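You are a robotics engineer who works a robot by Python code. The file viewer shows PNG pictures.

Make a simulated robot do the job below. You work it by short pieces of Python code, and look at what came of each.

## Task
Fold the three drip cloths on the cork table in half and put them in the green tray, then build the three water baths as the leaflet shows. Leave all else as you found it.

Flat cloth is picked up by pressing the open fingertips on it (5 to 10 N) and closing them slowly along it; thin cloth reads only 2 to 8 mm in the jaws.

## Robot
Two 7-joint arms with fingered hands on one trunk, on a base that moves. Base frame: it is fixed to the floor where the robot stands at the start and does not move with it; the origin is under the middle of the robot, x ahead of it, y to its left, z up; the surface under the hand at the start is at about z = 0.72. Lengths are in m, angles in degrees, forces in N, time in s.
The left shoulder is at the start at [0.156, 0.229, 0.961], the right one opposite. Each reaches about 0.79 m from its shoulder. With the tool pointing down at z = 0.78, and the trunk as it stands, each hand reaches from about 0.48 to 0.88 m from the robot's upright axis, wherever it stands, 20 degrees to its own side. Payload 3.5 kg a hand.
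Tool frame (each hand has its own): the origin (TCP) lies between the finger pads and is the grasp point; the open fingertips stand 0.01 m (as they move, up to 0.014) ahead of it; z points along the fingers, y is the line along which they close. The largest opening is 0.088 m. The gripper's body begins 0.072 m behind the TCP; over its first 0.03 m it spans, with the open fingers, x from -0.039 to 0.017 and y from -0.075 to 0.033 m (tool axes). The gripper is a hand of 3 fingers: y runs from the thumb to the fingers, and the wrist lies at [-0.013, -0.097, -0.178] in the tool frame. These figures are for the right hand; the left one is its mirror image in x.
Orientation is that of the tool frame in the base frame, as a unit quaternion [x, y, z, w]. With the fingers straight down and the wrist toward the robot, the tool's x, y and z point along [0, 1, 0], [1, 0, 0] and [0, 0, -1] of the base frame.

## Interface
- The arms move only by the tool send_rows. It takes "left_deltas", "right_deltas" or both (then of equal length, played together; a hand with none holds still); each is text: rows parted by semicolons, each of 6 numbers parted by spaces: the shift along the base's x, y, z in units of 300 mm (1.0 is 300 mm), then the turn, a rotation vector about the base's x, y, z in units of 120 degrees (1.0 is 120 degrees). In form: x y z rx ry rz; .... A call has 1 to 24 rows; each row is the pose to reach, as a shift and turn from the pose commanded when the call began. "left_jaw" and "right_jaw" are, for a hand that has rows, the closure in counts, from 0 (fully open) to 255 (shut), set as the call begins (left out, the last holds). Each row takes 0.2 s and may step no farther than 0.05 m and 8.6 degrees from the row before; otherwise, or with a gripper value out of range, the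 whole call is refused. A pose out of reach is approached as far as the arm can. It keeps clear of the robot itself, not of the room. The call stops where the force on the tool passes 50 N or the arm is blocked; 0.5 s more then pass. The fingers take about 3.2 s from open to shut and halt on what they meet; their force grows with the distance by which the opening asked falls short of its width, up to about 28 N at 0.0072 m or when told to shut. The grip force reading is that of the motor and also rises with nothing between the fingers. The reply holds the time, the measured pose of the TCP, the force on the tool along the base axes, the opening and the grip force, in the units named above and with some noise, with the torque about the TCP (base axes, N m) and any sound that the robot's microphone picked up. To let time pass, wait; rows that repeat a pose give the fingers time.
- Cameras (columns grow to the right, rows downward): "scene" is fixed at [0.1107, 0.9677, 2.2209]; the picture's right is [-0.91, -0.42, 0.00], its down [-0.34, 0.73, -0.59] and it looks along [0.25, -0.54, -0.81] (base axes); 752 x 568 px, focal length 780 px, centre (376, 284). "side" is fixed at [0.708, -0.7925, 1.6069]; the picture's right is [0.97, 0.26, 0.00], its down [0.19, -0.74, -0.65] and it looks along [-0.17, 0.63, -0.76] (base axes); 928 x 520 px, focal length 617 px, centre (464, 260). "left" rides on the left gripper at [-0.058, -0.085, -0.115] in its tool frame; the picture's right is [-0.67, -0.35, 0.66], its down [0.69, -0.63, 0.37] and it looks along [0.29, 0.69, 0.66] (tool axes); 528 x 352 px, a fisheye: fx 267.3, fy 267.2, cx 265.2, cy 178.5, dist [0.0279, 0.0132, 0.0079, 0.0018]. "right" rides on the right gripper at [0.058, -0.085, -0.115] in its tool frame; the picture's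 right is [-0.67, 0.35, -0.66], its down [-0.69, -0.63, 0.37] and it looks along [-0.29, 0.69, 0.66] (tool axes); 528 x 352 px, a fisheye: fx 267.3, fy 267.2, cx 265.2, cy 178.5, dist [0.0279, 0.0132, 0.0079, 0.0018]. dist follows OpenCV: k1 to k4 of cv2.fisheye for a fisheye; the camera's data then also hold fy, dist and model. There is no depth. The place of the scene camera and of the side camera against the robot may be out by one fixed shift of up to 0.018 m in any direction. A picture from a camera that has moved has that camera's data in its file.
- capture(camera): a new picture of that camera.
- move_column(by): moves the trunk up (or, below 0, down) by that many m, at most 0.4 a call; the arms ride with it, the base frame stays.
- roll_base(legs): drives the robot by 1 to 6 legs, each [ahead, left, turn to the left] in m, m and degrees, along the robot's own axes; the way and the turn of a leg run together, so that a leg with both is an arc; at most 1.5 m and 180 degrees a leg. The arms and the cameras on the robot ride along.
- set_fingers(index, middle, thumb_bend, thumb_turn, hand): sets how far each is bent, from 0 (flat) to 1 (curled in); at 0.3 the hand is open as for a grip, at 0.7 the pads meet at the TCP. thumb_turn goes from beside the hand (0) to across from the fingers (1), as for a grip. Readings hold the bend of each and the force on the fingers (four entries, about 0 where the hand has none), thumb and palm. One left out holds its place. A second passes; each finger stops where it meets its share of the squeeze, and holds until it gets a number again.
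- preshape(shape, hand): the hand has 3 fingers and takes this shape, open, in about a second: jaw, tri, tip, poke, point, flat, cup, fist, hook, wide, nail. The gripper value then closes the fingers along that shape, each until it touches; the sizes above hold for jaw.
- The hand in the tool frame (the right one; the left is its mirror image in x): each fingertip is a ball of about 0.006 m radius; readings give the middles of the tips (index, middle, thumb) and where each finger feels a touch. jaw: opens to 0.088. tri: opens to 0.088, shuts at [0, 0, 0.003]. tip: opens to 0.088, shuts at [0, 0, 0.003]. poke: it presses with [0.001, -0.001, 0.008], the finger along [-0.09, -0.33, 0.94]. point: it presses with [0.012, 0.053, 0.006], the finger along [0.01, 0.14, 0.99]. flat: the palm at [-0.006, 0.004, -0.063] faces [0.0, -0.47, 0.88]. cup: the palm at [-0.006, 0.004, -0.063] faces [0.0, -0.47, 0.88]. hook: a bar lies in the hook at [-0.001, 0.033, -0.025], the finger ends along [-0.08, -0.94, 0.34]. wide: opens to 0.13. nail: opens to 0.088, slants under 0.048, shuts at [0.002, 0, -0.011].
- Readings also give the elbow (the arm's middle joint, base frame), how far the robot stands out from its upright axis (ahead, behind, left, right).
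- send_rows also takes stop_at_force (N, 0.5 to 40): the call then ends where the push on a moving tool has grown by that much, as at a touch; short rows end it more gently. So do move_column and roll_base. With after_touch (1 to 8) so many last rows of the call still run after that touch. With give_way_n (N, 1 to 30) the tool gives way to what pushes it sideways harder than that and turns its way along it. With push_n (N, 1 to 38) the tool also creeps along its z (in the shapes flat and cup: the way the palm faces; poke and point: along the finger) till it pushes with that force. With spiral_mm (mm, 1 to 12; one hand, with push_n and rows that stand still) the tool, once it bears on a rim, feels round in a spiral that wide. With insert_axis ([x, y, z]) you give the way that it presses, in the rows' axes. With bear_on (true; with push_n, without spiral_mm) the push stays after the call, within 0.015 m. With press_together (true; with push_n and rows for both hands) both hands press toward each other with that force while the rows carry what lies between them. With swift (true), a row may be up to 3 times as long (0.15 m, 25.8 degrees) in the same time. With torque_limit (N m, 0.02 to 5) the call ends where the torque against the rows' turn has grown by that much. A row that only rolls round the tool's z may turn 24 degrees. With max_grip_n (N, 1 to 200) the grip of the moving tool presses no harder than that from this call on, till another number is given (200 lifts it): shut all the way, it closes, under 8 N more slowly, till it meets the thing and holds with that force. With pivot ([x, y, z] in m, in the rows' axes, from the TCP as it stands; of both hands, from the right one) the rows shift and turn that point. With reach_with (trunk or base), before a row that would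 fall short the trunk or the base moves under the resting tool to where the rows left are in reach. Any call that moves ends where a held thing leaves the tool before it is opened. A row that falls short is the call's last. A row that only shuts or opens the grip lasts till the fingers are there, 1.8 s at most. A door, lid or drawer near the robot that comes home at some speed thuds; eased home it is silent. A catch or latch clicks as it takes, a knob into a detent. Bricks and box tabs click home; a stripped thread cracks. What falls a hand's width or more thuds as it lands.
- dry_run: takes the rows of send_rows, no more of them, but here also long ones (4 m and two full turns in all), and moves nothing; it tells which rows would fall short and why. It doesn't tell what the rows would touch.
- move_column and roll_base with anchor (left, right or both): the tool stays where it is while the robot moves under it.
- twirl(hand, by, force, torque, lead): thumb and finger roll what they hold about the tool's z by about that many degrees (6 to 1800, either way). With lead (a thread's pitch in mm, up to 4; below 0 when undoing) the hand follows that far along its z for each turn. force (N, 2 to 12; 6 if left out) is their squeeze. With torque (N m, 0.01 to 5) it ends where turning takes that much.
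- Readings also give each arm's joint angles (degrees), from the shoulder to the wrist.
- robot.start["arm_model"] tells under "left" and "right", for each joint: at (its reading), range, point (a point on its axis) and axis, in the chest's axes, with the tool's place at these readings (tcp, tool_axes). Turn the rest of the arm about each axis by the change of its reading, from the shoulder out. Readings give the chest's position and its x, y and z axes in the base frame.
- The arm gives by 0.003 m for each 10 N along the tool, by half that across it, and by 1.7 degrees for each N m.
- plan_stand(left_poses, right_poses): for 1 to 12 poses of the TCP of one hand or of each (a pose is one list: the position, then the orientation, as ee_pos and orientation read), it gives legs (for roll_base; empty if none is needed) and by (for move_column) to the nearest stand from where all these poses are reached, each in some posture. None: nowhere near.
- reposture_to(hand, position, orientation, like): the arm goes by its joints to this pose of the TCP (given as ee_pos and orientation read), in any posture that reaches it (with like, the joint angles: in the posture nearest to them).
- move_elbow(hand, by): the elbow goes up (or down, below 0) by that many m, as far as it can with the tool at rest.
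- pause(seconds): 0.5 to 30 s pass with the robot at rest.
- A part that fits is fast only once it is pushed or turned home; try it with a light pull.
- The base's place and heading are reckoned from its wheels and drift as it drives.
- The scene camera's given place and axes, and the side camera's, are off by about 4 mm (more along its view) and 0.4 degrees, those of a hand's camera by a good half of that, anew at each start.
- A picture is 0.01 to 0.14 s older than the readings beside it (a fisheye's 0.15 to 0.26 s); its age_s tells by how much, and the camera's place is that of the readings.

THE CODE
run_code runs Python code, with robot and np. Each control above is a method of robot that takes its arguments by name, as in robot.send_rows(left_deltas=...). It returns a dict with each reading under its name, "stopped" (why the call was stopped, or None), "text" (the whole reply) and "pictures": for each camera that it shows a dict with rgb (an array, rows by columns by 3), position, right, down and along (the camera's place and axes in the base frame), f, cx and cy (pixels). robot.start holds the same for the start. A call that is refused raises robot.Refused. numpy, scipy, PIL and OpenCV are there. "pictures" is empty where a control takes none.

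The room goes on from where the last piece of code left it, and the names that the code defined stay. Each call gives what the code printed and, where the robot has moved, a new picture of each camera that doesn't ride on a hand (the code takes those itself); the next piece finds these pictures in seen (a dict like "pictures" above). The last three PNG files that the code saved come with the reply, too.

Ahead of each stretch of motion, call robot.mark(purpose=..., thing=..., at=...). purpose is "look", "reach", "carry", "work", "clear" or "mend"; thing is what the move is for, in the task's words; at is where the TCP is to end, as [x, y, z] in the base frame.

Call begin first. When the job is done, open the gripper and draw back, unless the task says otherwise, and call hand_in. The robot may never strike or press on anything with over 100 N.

Request:
begin()

```text
The code runs in /workdir/runs/start0.
time: 0.0
left_ee_pos: [0.4479, 0.1199, 1.0269]
left_orientation: [0.706, 0.708, -0.001, 0.0]
left_wrist_force: [0.0, 0.0, 0.0]
left_torque: [0.0, 0.0, 0.0]
left_width: 0.0878
left_gripper_force: 0.0
left_shape: jaw
left_bend: [0.3, 0.3, 0.3, 0.97]
left_finger forces: [0.1, 0.0, 0.0, 0.1, 0.0, 0.1]
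left_fingertips: [[-0.0055, 0.0483, 0.002], [0.0095, 0.0503, 0.0032], [-0.0013, -0.05, 0.0003]]
left_joint angles: [149.3, 74.7, -68.8, 124.1, 144.2, -122.3, 125.9]
left_elbow: [0.327, 0.41, 1.132]
right_ee_pos: [0.5169, -0.2504, 1.0318]
right_orientation: [0.707, 0.707, 0.0, -0.001]
right_wrist_force: [0.0, 0.0, 0.0]
right_torque: [0.0, 0.0, 0.0]
right_width: 0.0875
right_gripper_force: 0.1
right_shape: jaw
right_bend: [0.3, 0.3, 0.3, 0.97]
right_finger forces: [0.0, 0.1, 0.1, 0.1, 0.1, 0.1]
right_fingertips: [[0.0053, 0.0494, 0.0018], [-0.0091, 0.0499, 0.0025], [-0.0002, -0.0497, 0.0005]]
right_joint angles: [150.1, 93.9, -82.1, 115.3, -117.2, 109.5, -161.1]
right_elbow: [0.265, -0.478, 1.094]
trunk travel left (down, up): [-0.05, 0.404]
robot x, y, heading: [0.0019, -0.0014, 0.1]
stands out: [0.58, 0.25, 0.47, 0.55]
chest position: [0.0995, -0.0004, 0.9476]
chest axes: [[0.9083, 0.0002, -0.4183], [0.0, 1.0, 0.0004], [0.4183, -0.0004, 0.9083]]
at 0 s; pictures: scene, side
```

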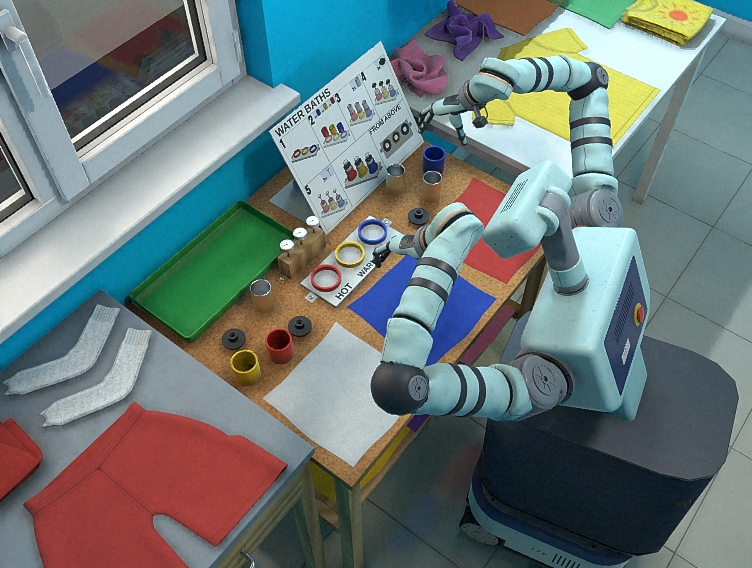

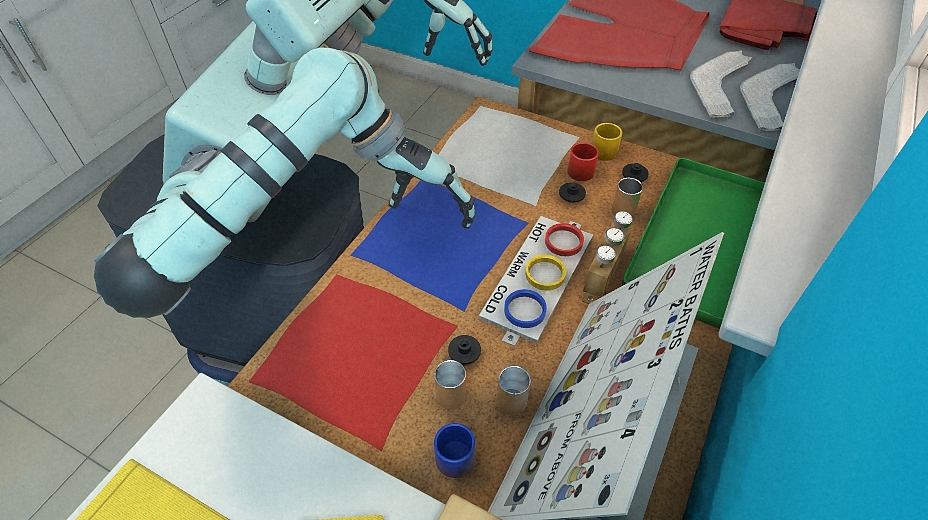

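```python
import numpy as np, cv2
from PIL import Image
print(robot.start.keys())
print(robot.start['arm_model'])
P={}
for c in ['scene','side','left','right']:
    r=robot.capture(camera=c)
    P[c]=r['pictures'][c]
    print(c,{k:v for k,v in P[c].items() if k!='rgb'})
    Image.fromarray(P[c]['rgb']).save(f'{c}0.png')
def crop(p,x0,y0,x1,y1,s,name):
    im=Image.fromarray(p['rgb'] if isinstance(p,dict) else p).crop((x0,y0,x1,y1))
    im=im.resize((int((x1-x0)*s),int((y1-y0)*s)),Image.LANCZOS); im.save(name)
crop(P['scene'],260,30,440,240,6,'a.png')
crop(P['left'],0,0,528,352,2,'b.png')
crop(P['right'],0,0,528,352,2,'c.png')
```

```text
dict_keys(['stopped', 'text', 'time', 'left_ee_pos', 'left_orientation', 'left_wrist_force', 'left_torque', 'left_width', 'left_gripper_force', 'left_shape', 'left_bend', 'left_finger forces', 'left_fingertips', 'left_joint angles', 'left_elbow', 'right_ee_pos', 'right_orientation', 'right_wrist_force', 'right_torque', 'right_width', 'right_gripper_force', 'right_shape', 'right_bend', 'right_finger forces', 'right_fingertips', 'right_joint angles', 'right_elbow', 'trunk travel left (down, up)', 'robot x, y, heading', 'stands out', 'chest position', 'chest axes', 'pictures', 'arm_model'])
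{'left': {'at': [149.28, 74.67, -68.85, 124.13, 144.25, -122.3, 125.92], 'range': [[-66.0, 170.0], [-23.0, 147.0], [-147.0, 147.0], [2.0, 144.0], [-164.0, 164.0], [-164.0, 164.0], [-172.0, 172.0]], 'point': [[0.0353, 0.1734, -0.0002], [0.0453, 0.2299, 0.0352], [0.0699, 0.2903, 0.0977], [0.1297, 0.4102, 0.2629], [0.1303, 0.3245, 0.306], [0.1149, 0.1335, 0.339], [0.1634, 0.1336, 0.3131]], 'axis': [[0.0012, -0.9555, -0.2951], [-0.862, -0.1506, 0.484], [-0.2715, -0.6692, -0.6917], [0.9584, -0.1221, -0.258], [0.0794, 0.9822, -0.1701], [-0.7725, 0.505, -0.3849], [-0.8822, -0.0004, 0.4708]], 'slides': [False, False, False, False, False, False, False], 'tcp': [0.2777, 0.1208, 0.2186], 'tool_axes': [[-0.0022, 1.0, -0.0034], [0.9069, 0.0034, 0.4212], [0.4213, -0.0021, -0.9069]]}, 'right': {'at': [150.08, 93.89, -82.05, 115.28, -117.25, 109.52, -161.11], 'range': [[-66.0, 170.0], [-23.0, 147.0], [-147.0, 147.0], [2.0, 144.0], [-164.0, 164.0], [-164.0, 164.0], [-172.0, 172.0]], 'point': [[0.0353, -0.1726, -0.0001], [0.045, -0.229, 0.0355], [0.0552, -0.3076, 0.0787], [0.0892, -0.4772, 0.2027], [0.1217, -0.4198, 0.2724], [0.1752, -0.2622, 0.3729], [0.2237, -0.2622, 0.347]], 'axis': [[-0.0016, -0.9552, 0.2959], [0.8689, -0.1478, -0.4725], [0.1123, -0.8707, 0.4789], [-0.9272, 0.0815, 0.3656], [0.2751, 0.8105, 0.5171], [0.3095, 0.8196, -0.4821], [0.8823, 0.0002, -0.4706]], 'slides': [False, False, False, False, False, False, False], 'tcp': [0.338, -0.2495, 0.2525], 'tool_axes': [[0.0002, 1.0, 0.0008], [0.9069, -0.0005, 0.4214], [0.4214, 0.0007, -0.9069]]}}
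scene {'position': array([0.1107, 0.9677, 2.2209]), 'right': array([-0.9093, -0.4162,  0.    ]), 'down': array([-0.3359,  0.7339, -0.5903]), 'along': array([ 0.2457, -0.5368, -0.8072]), 'f': 780.3, 'cx': 376.0, 'cy': 284.0, 'age_s': 0.112}
side {'position': array([ 0.708 , -0.7925,  1.6069]), 'right': array([0.9668, 0.2556, 0.    ]), 'down': array([ 0.1949, -0.7374, -0.6467]), 'along': array([-0.1653,  0.6252, -0.7627]), 'f': 617.0, 'cx': 464.0, 'cy': 260.0, 'age_s': 0.129}
left {'position': array([0.3636, 0.0611, 1.1422]), 'right': array([-0.3488, -0.6709, -0.6544]), 'down': array([-0.6312,  0.6843, -0.3651]), 'along': array([ 0.6928,  0.2858, -0.6621]), 'f': 267.3, 'cx': 265.2, 'cy': 178.5, 'fy': 267.2, 'dist': array([0.0279, 0.0132, 0.0079, 0.0018]), 'model': 'fisheye', 'age_s': 0.245}
right {'position': array([ 0.4308, -0.1914,  1.1473]), 'right': array([ 0.3483, -0.6721,  0.6535]), 'down': array([-0.6317, -0.6833, -0.3661]), 'along': array([ 0.6926, -0.2853, -0.6625]), 'f': 267.3, 'cx': 265.2, 'cy': 178.5, 'fy': 267.2, 'dist': array([0.0279, 0.0132, 0.0079, 0.0018]), 'model': 'fisheye', 'age_s': 0.182}
at 0 s; pictures: a.png, b.png, c.png
```

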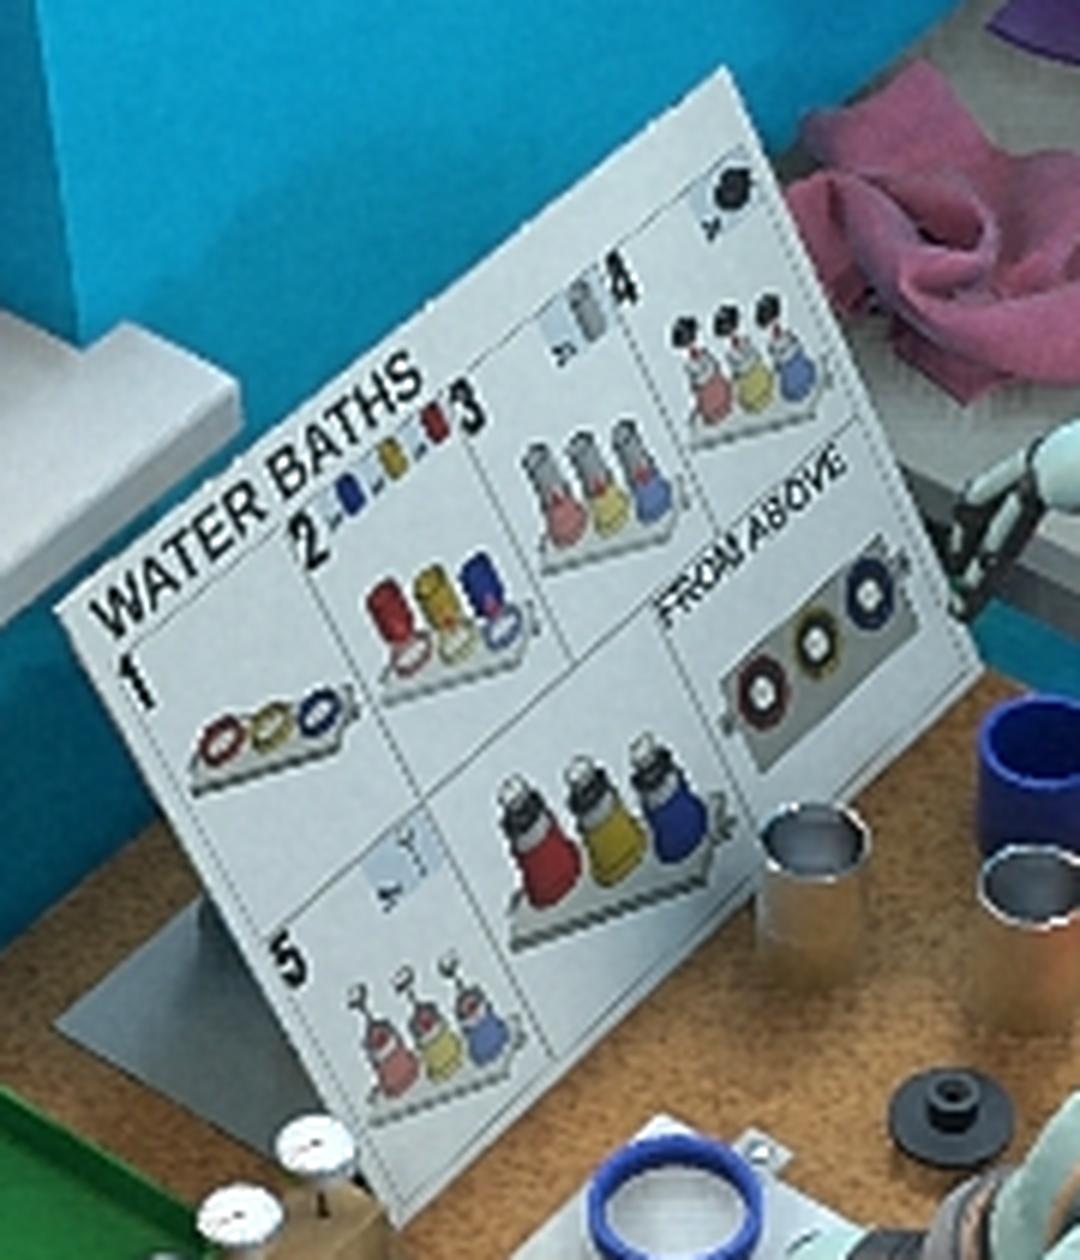

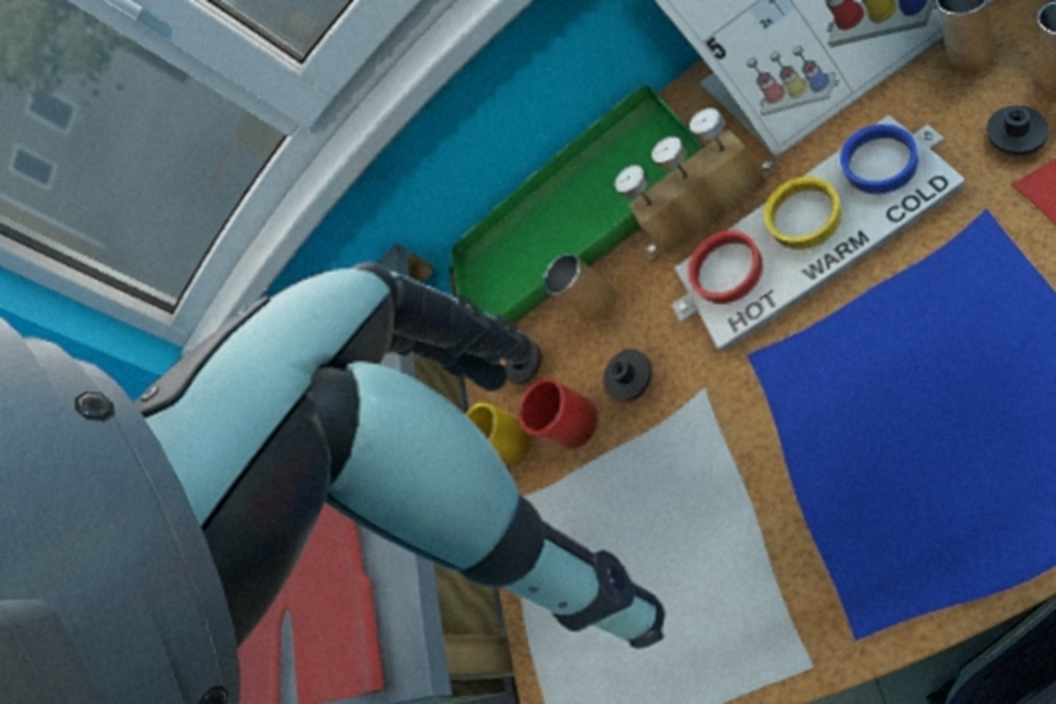

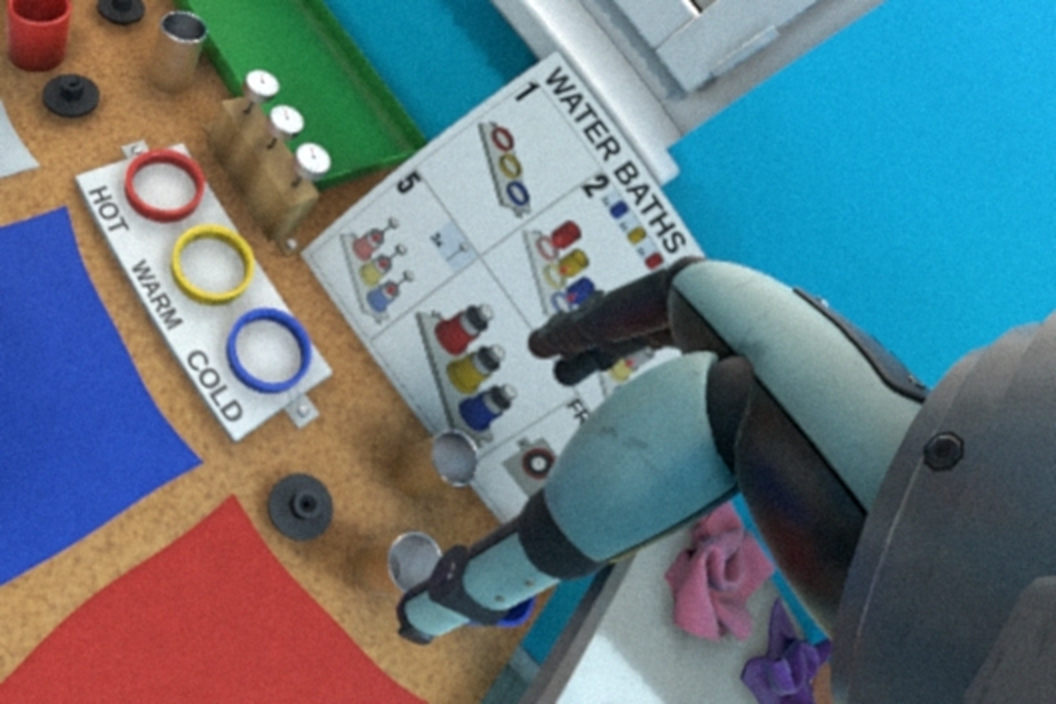

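```python
def cap(c,n=1):
    ps=[robot.capture(camera=c)['pictures'][c] for i in range(n)]
    p=dict(ps[-1]); p['rgb']=np.clip(np.mean([q['rgb'].astype(float) for q in ps],0)+.5,0,255).astype(np.uint8); p['name']=c
    return p
A={c:cap(c,6) for c in ['scene','side','left','right']}
from PIL import ImageDraw
def crop(p,x0,y0,x1,y1,s,name,grid=10,pts=None):
    im=Image.fromarray(p['rgb']).crop((x0,y0,x1,y1))
    im=im.resize((int((x1-x0)*s),int((y1-y0)*s)),Image.BICUBIC)
    d=ImageDraw.Draw(im)
    if grid:
        for x in range((x0//grid+1)*grid,x1,grid):
            X=(x-x0+.5)*s; d.line([X,0,X,6],fill=(255,255,0)); 
            if (x//grid)%2==0: d.text((X-8,8),str(x),fill=(255,255,0))
        for y in range((y0//grid+1)*grid,y1,grid):
            Y=(y-y0+.5)*s; d.line([0,Y,6,Y],fill=(255,255,0)); 
            if (y//grid)%2==0: d.text((8,Y-5),str(y),fill=(255,255,0))
    if pts is not None:
        for (u,v) in pts:
            X=(u-x0+.5)*s;Y=(v-y0+.5)*s
            d.ellipse([X-1.2,Y-1.2,X+1.2,Y+1.2],fill=(255,0,255))
    im.save(name); return im
crop(A['scene'],200,190,400,400,5,'a.png')
crop(A['side'],480,110,680,350,5,'b.png')
crop(A['side'],410,220,730,520,4,'c.png')
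```

```text
at 0 s; pictures: a.png, b.png, c.png
```

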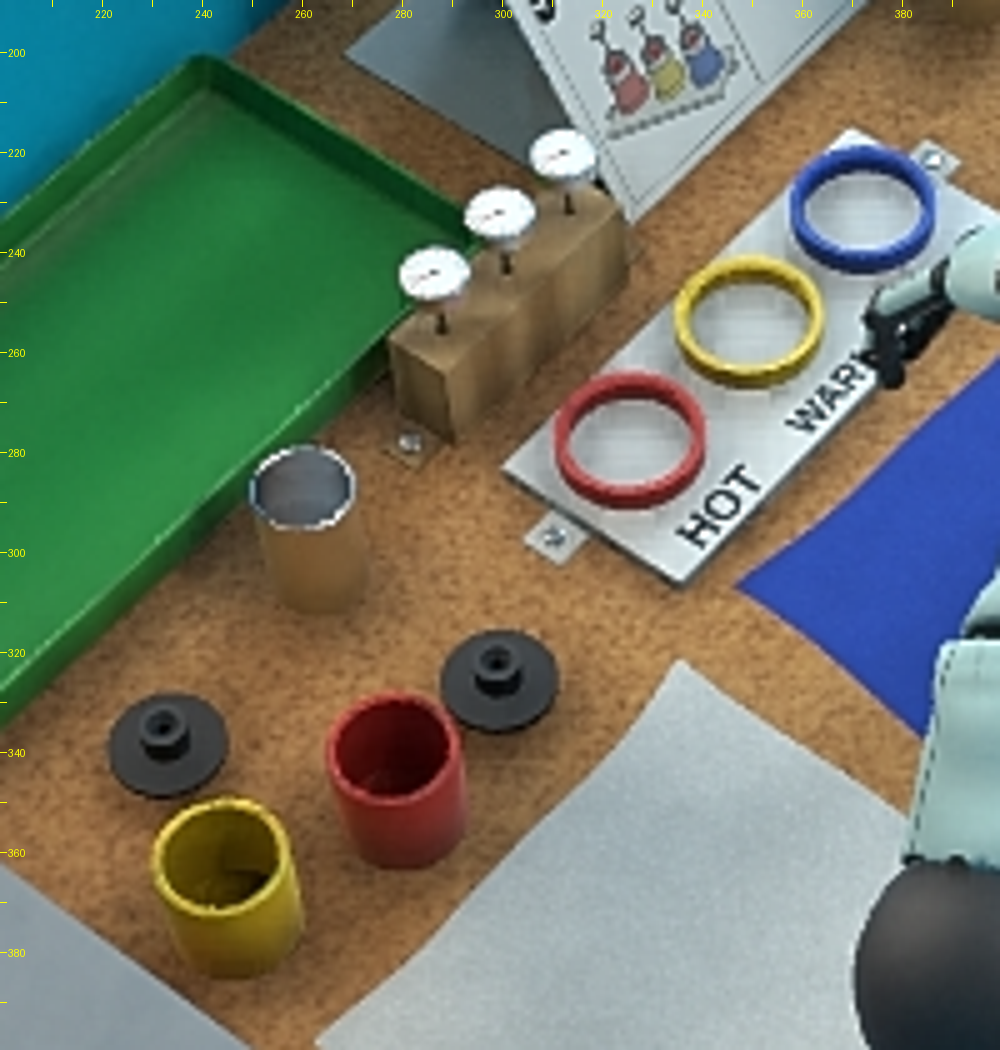

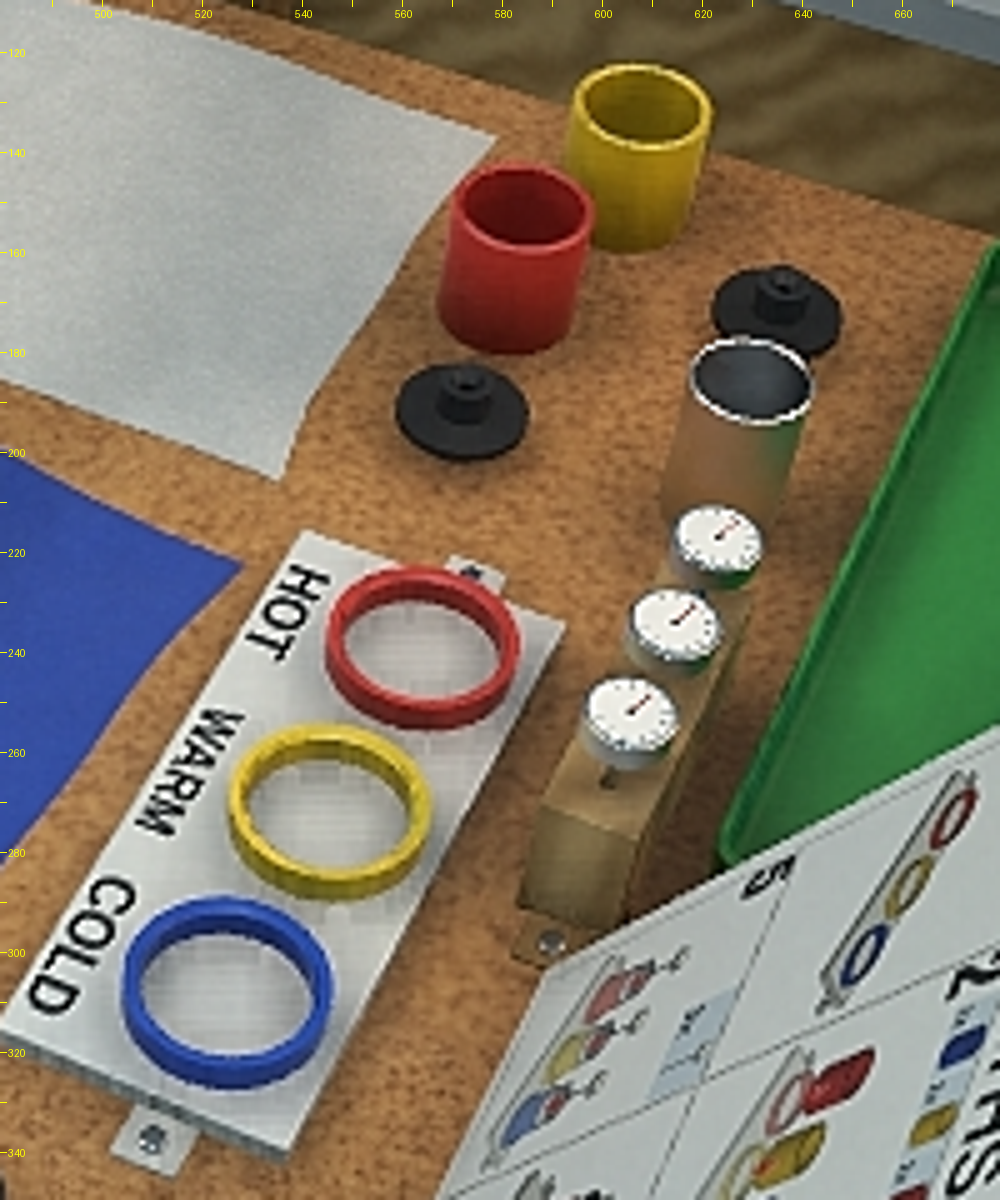

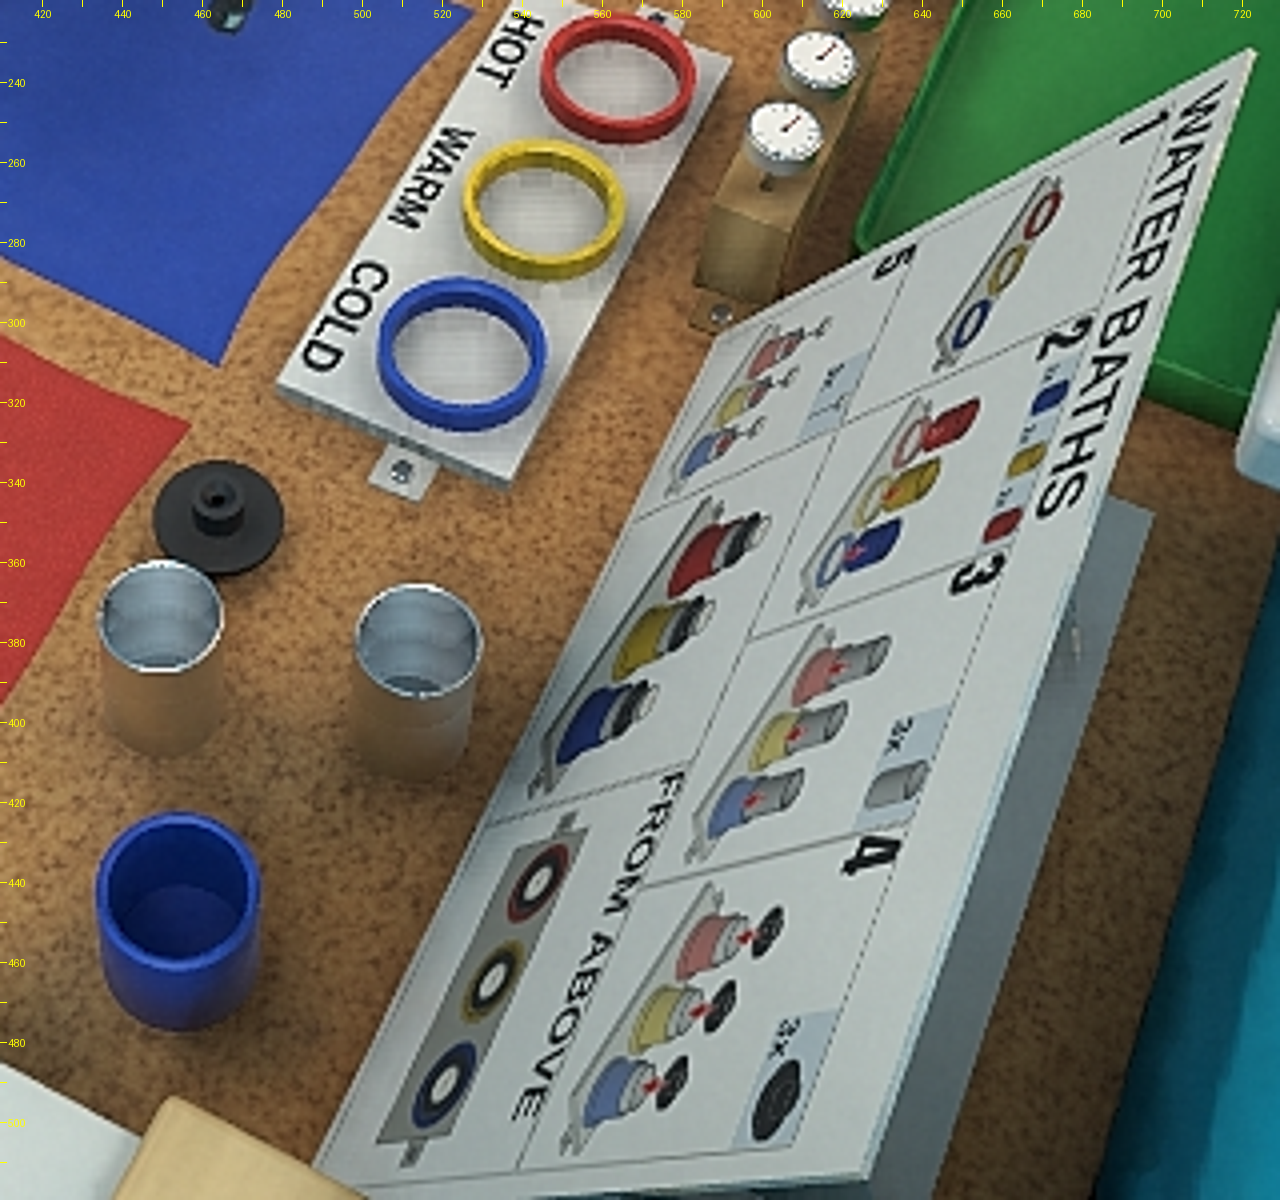

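```python
crop(A['left'],220,40,528,260,4,'a.png')
crop(A['right'],0,0,230,290,4,'b.png')
crop(A['scene'],340,130,560,300,5,'c.png')
```

```text
at 0 s; pictures: a.png, b.png, c.png
```

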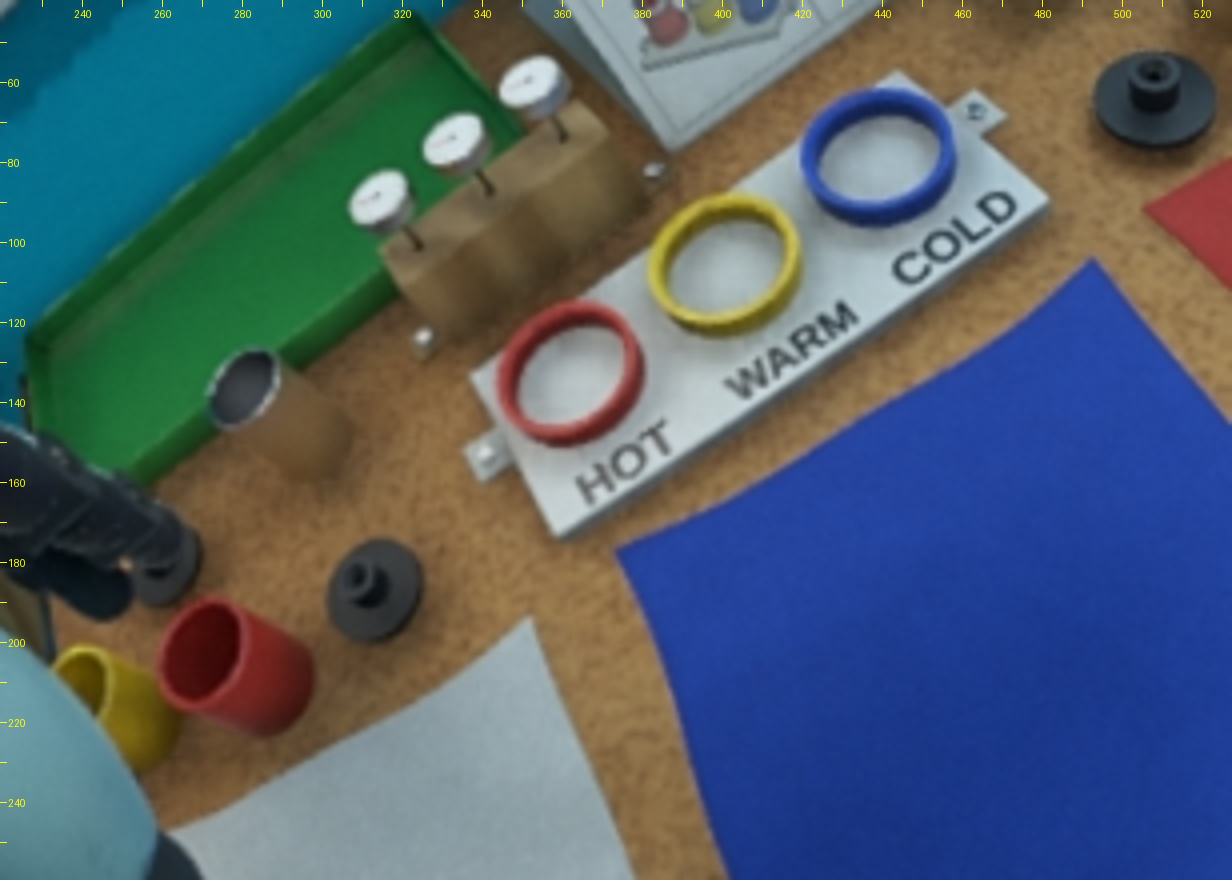

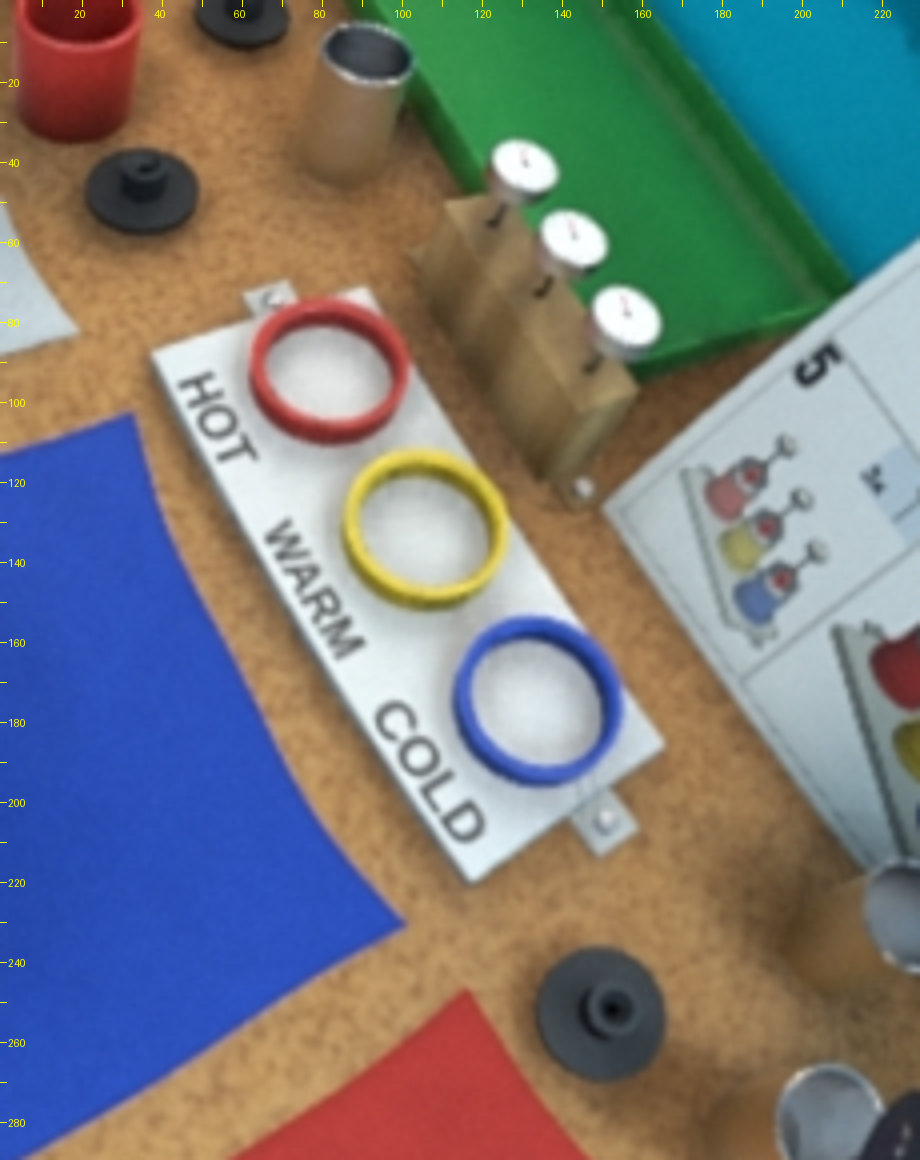

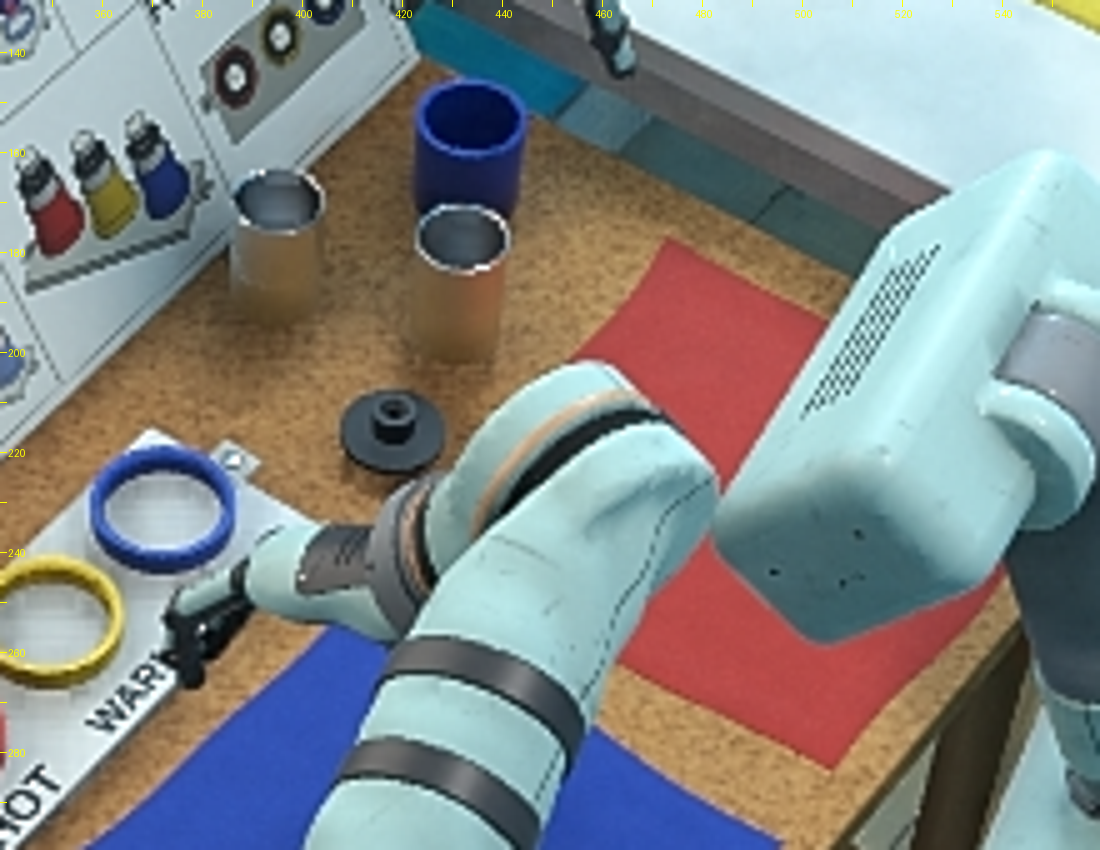

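```python
from scipy.spatial.transform import Rotation as Rot
from scipy.optimize import least_squares
def camR(p): return np.array([p['right'],p['down'],p['along']]).T  # cam->base
def proj(p,X):
    X=np.atleast_2d(X); c=(X-p['position'])@camR(p)
    if p.get('model')=='fisheye':
        r=np.hypot(c[:,0],c[:,1]); th=np.arctan2(r,c[:,2]); k=p['dist']
        td=th*(1+k[0]*th**2+k[1]*th**4+k[2]*th**6+k[3]*th**8)
        s=td/np.maximum(r,1e-9)
        return np.c_[p['f']*c[:,0]*s+p['cx'],p['fy']*c[:,1]*s+p['cy']]
    return np.c_[p['f']*c[:,0]/c[:,2]+p['cx'],p['f']*c[:,1]/c[:,2]+p['cy']]
def ray(p,u,v):
    if p.get('model')=='fisheye':
        x=(u-p['cx'])/p['f']; y=(v-p['cy'])/p['fy']; td=np.hypot(x,y); th=td; k=p['dist']
        for i in range(30): th=td/(1+k[0]*th**2+k[1]*th**4+k[2]*th**6+k[3]*th**8)
        d=np.array([x/td*np.sin(th),y/td*np.sin(th),np.cos(th)])
    else:
        d=np.array([(u-p['cx'])/p['f'],(v-p['cy'])/p['f'],1.])
    d=camR(p)@d; return d/np.linalg.norm(d)
def onz(p,u,v,z):
    d=ray(p,u,v); return p['position']+d*(z-p['position'][2])/d[2]
obs=[]
def add(cam,x0,y0,s,dct):
    for k,(X,Y) in dct.items(): obs.append((cam,k,X/s+x0-.5,Y/s+y0-.5))
add('scene',200,190,5,dict(HN=(682,581),HF=(502,467),CF=(852,129),sH=(555,539),sC=(934,160),d1=(434,273),d2=(499,212),d3=(563,153),lA=(497,662),lB=(163,727),cL=(303,487),red=(394,748),yel=(222,856),wFR=(680,659),bFL=(736,585),rr=(630,436),ry=(749,317),rb=(862,205)))
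add('scene',340,130,5,dict(lC=(395,409),c1=(463,238),c2=(279,200),blu=(470,118)))
add('side',480,110,5,dict(HN=(304,531),HF=(565,622),CF=(288,1153),sC=(152,1139),d1=(717,538),d2=(675,624),d3=(631,713),lA=(467,384),lB=(785,284),cL=(752,380),red=(522,207),yel=(641,106),wFR=(281,481),bFL=(243,566),rr=(422,640),ry=(329,805),rb=(226,986)))
add('side',410,220,4,dict(CN=(276,383),bFR=(219,367),rFL=(191,426),lC=(217,497),c1=(160,616),c2=(418,640),blu=(178,891)))
add('left',220,40,4,dict(HN=(557,535),HF=(470,376),CF=(897,70),CN=(1050,198),sH=(486,456),sC=(976,110),d1=(379,197),d2=(454,141),d3=(530,82),lA=(358,578),lC=(1154,73),cL=(243,388),red=(204,652),wFR=(530,616),bFL=(614,550),bFR=(1094,256),rFL=(1142,209),rr=(568,371),ry=(724,260),rb=(879,152)))
add('right',0,0,4,dict(HN=(151,354),HF=(366,287),CF=(666,744),CN=(471,882),sC=(605,820),d1=(524,166),d2=(573,238),d3=(626,317),lA=(145,166),lC=(612,1009),cL=(367,53),wFR=(81,332),bFL=(133,411),bFR=(408,925),rFL=(467,987),rr=(329,366),ry=(425,526),rb=(539,699)))
def adj(p,dp,dr):
    q=dict(p); q['position']=p['position']+dp; R=camR(p)@Rot.from_rotvec(dr).as_matrix()
    q['right'],q['down'],q['along']=R.T; return q
names=sorted({o[1] for o in obs}); cams=['scene','side','left','right']
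def unpack(x):
    C={c:adj(A[c],x[6*i:6*i+3],x[6*i+3:6*i+6]) for i,c in enumerate(cams)}
    return C,{n:x[24+3*i:27+3*i] for i,n in enumerate(names)}
def res(x):
    C,X=unpack(x); r=[]
    for c,k,u,v in obs: r+=list((proj(C[c],X[k])[0]-[u,v])/0.4)
    for i,c in enumerate(cams):
        r+=list(x[6*i:6*i+3]/(0.012 if i<2 else 0.002))+list(x[6*i+3:6*i+6]/np.radians(0.4 if i<2 else .25))
    return np.array(r)
x0=np.r_[np.zeros(24),np.tile([.65,0,.75],len(names))]
s=least_squares(res,x0); C0,X0=unpack(s.x)
print(np.round(s.x[:24].reshape(4,6)*[1e3,1e3,1e3,57.3,57.3,57.3],2)); print('rms',np.sqrt(np.mean(s.fun[:2*len(obs)]**2))*.4)
for n in names: print(n,np.round(X0[n],4))
CAL={c:(s.x[6*i:6*i+3].copy(),s.x[6*i+3:6*i+6].copy()) for i,c in enumerate(cams)}
```

```text
[[ 2.61  4.54 -6.22  0.15 -0.1  -0.  ]
 [-0.19  2.21 -6.51  0.08 -0.22 -0.01]
 [-1.03  0.43  0.12 -0.05 -0.    0.06]
 [ 0.96 -0.62  0.23  0.    0.08  0.11]]
rms 0.14770803764608406
CF [ 0.6774 -0.212   0.7269]
CN [ 0.5703 -0.1882  0.7273]
HF [0.7362 0.0515 0.7286]
HN [0.6299 0.0749 0.7284]
bFL [0.6097 0.0604 0.7184]
bFR [ 0.5423 -0.1802  0.7179]
blu [ 0.5974 -0.4399  0.7729]
c1 [ 0.5638 -0.3441  0.7878]
c2 [ 0.6591 -0.3296  0.7882]
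cL [0.7868 0.1378 0.7898]
d1 [0.78   0.0207 0.817 ]
d2 [ 0.77   -0.024   0.8165]
d3 [ 0.7599 -0.0692  0.8164]
lA [0.6805 0.1588 0.7438]
lB [0.7996 0.2522 0.7445]
lC [ 0.5634 -0.2606  0.7434]
rFL [ 0.5391 -0.213   0.7177]
rb [ 0.6446 -0.1588  0.7389]
red [0.6877 0.2349 0.7759]
rr [0.6845 0.0176 0.7399]
ry [ 0.6647 -0.0707  0.7398]
sC [ 0.632  -0.2142  0.7215]
sH [0.6967 0.0744 0.7223]
wFR [0.6149 0.1089 0.7193]
yel [0.7277 0.3137 0.7764]
at 0 s; pictures: none, as the robot has not moved
```

```python
def calp(p,c): return adj(p,*CAL[c])
def ortho(p,z,x0,x1,y0,y1,res=0.001,name=None,grid=0.05):
    # picture: up = +x, left = +y
    xs=np.arange(x1,x0,-res); ys=np.arange(y1,y0,-res)
    YY,XX=np.meshgrid(ys,xs); Pt=np.c_[XX.ravel(),YY.ravel(),np.full(XX.size,z)]
    uv=proj(p,Pt).astype(np.float32)
    im=cv2.remap(p['rgb'],uv[:,0].reshape(XX.shape),uv[:,1].reshape(XX.shape),cv2.INTER_CUBIC)
    I=Image.fromarray(im); d=ImageDraw.Draw(I,'RGBA')
    if grid:
        for x in np.arange(np.ceil(x0/grid)*grid,x1,grid):
            Y=(x1-x)/res; d.line([0,Y,I.width,Y],fill=(255,255,255,70)); d.text((2,Y-11),f'{x:.3f}' if grid<.01 else f'{x:.2f}',fill=(255,255,0,255))
        for y in np.arange(np.ceil(y0/grid)*grid,y1,grid):
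            X=(y1-y)/res; d.line([X,0,X,I.height],fill=(255,255,255,70)); d.text((X+2,2),f'{y:.3f}' if grid<.01 else f'{y:.2f}',fill=(255,255,0,255))
    if name: I.save(name)
    return I
ortho(C0['scene'],0.718,0.2,1.15,-0.65,0.6,0.001,'a.png')
ortho(C0['side'],0.718,0.2,1.15,-0.65,0.6,0.001,'b.png')
```

```text
at 0 s; pictures: a.png, b.png
```

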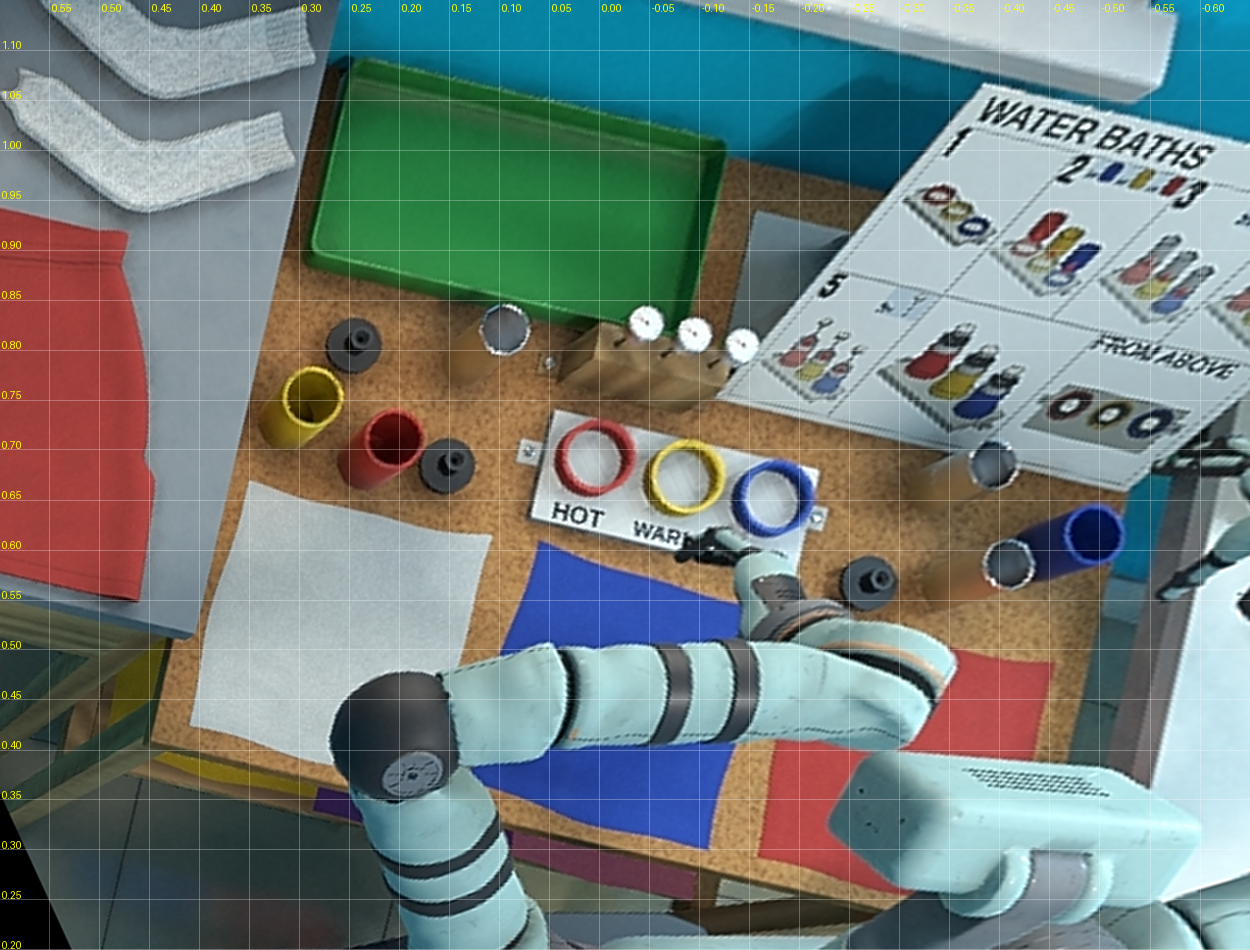

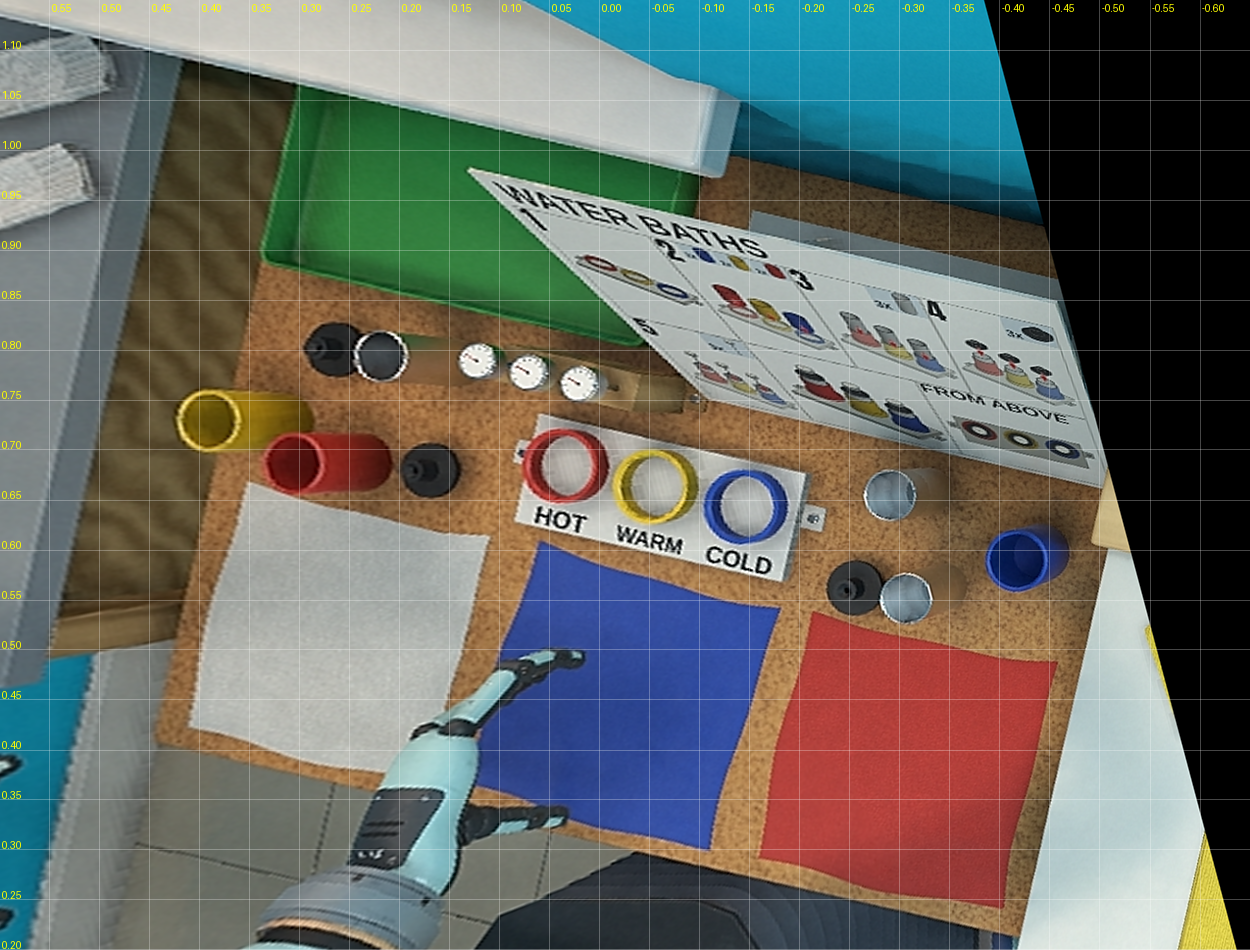

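```python
def tri(*ob):
    M=np.zeros((3,3)); b=np.zeros(3); L=[]
    for p,u,v in ob:
        d=ray(p,u,v); Q=np.eye(3)-np.outer(d,d); M+=Q; b+=Q@p['position']; L.append((Q,p['position']))
    X=np.linalg.solve(M,b); return X,[round(1e3*np.linalg.norm(Q@(X-o)),1) for Q,o in L]
crop(C0['scene'],90,60,340,360,4,'a.png')
crop(C0['side'],600,110,850,380,4,'b.png')
crop(C0['right'],140,0,380,160,5,'c.png')
```

```text
at 0 s; pictures: a.png, b.png, c.png
```

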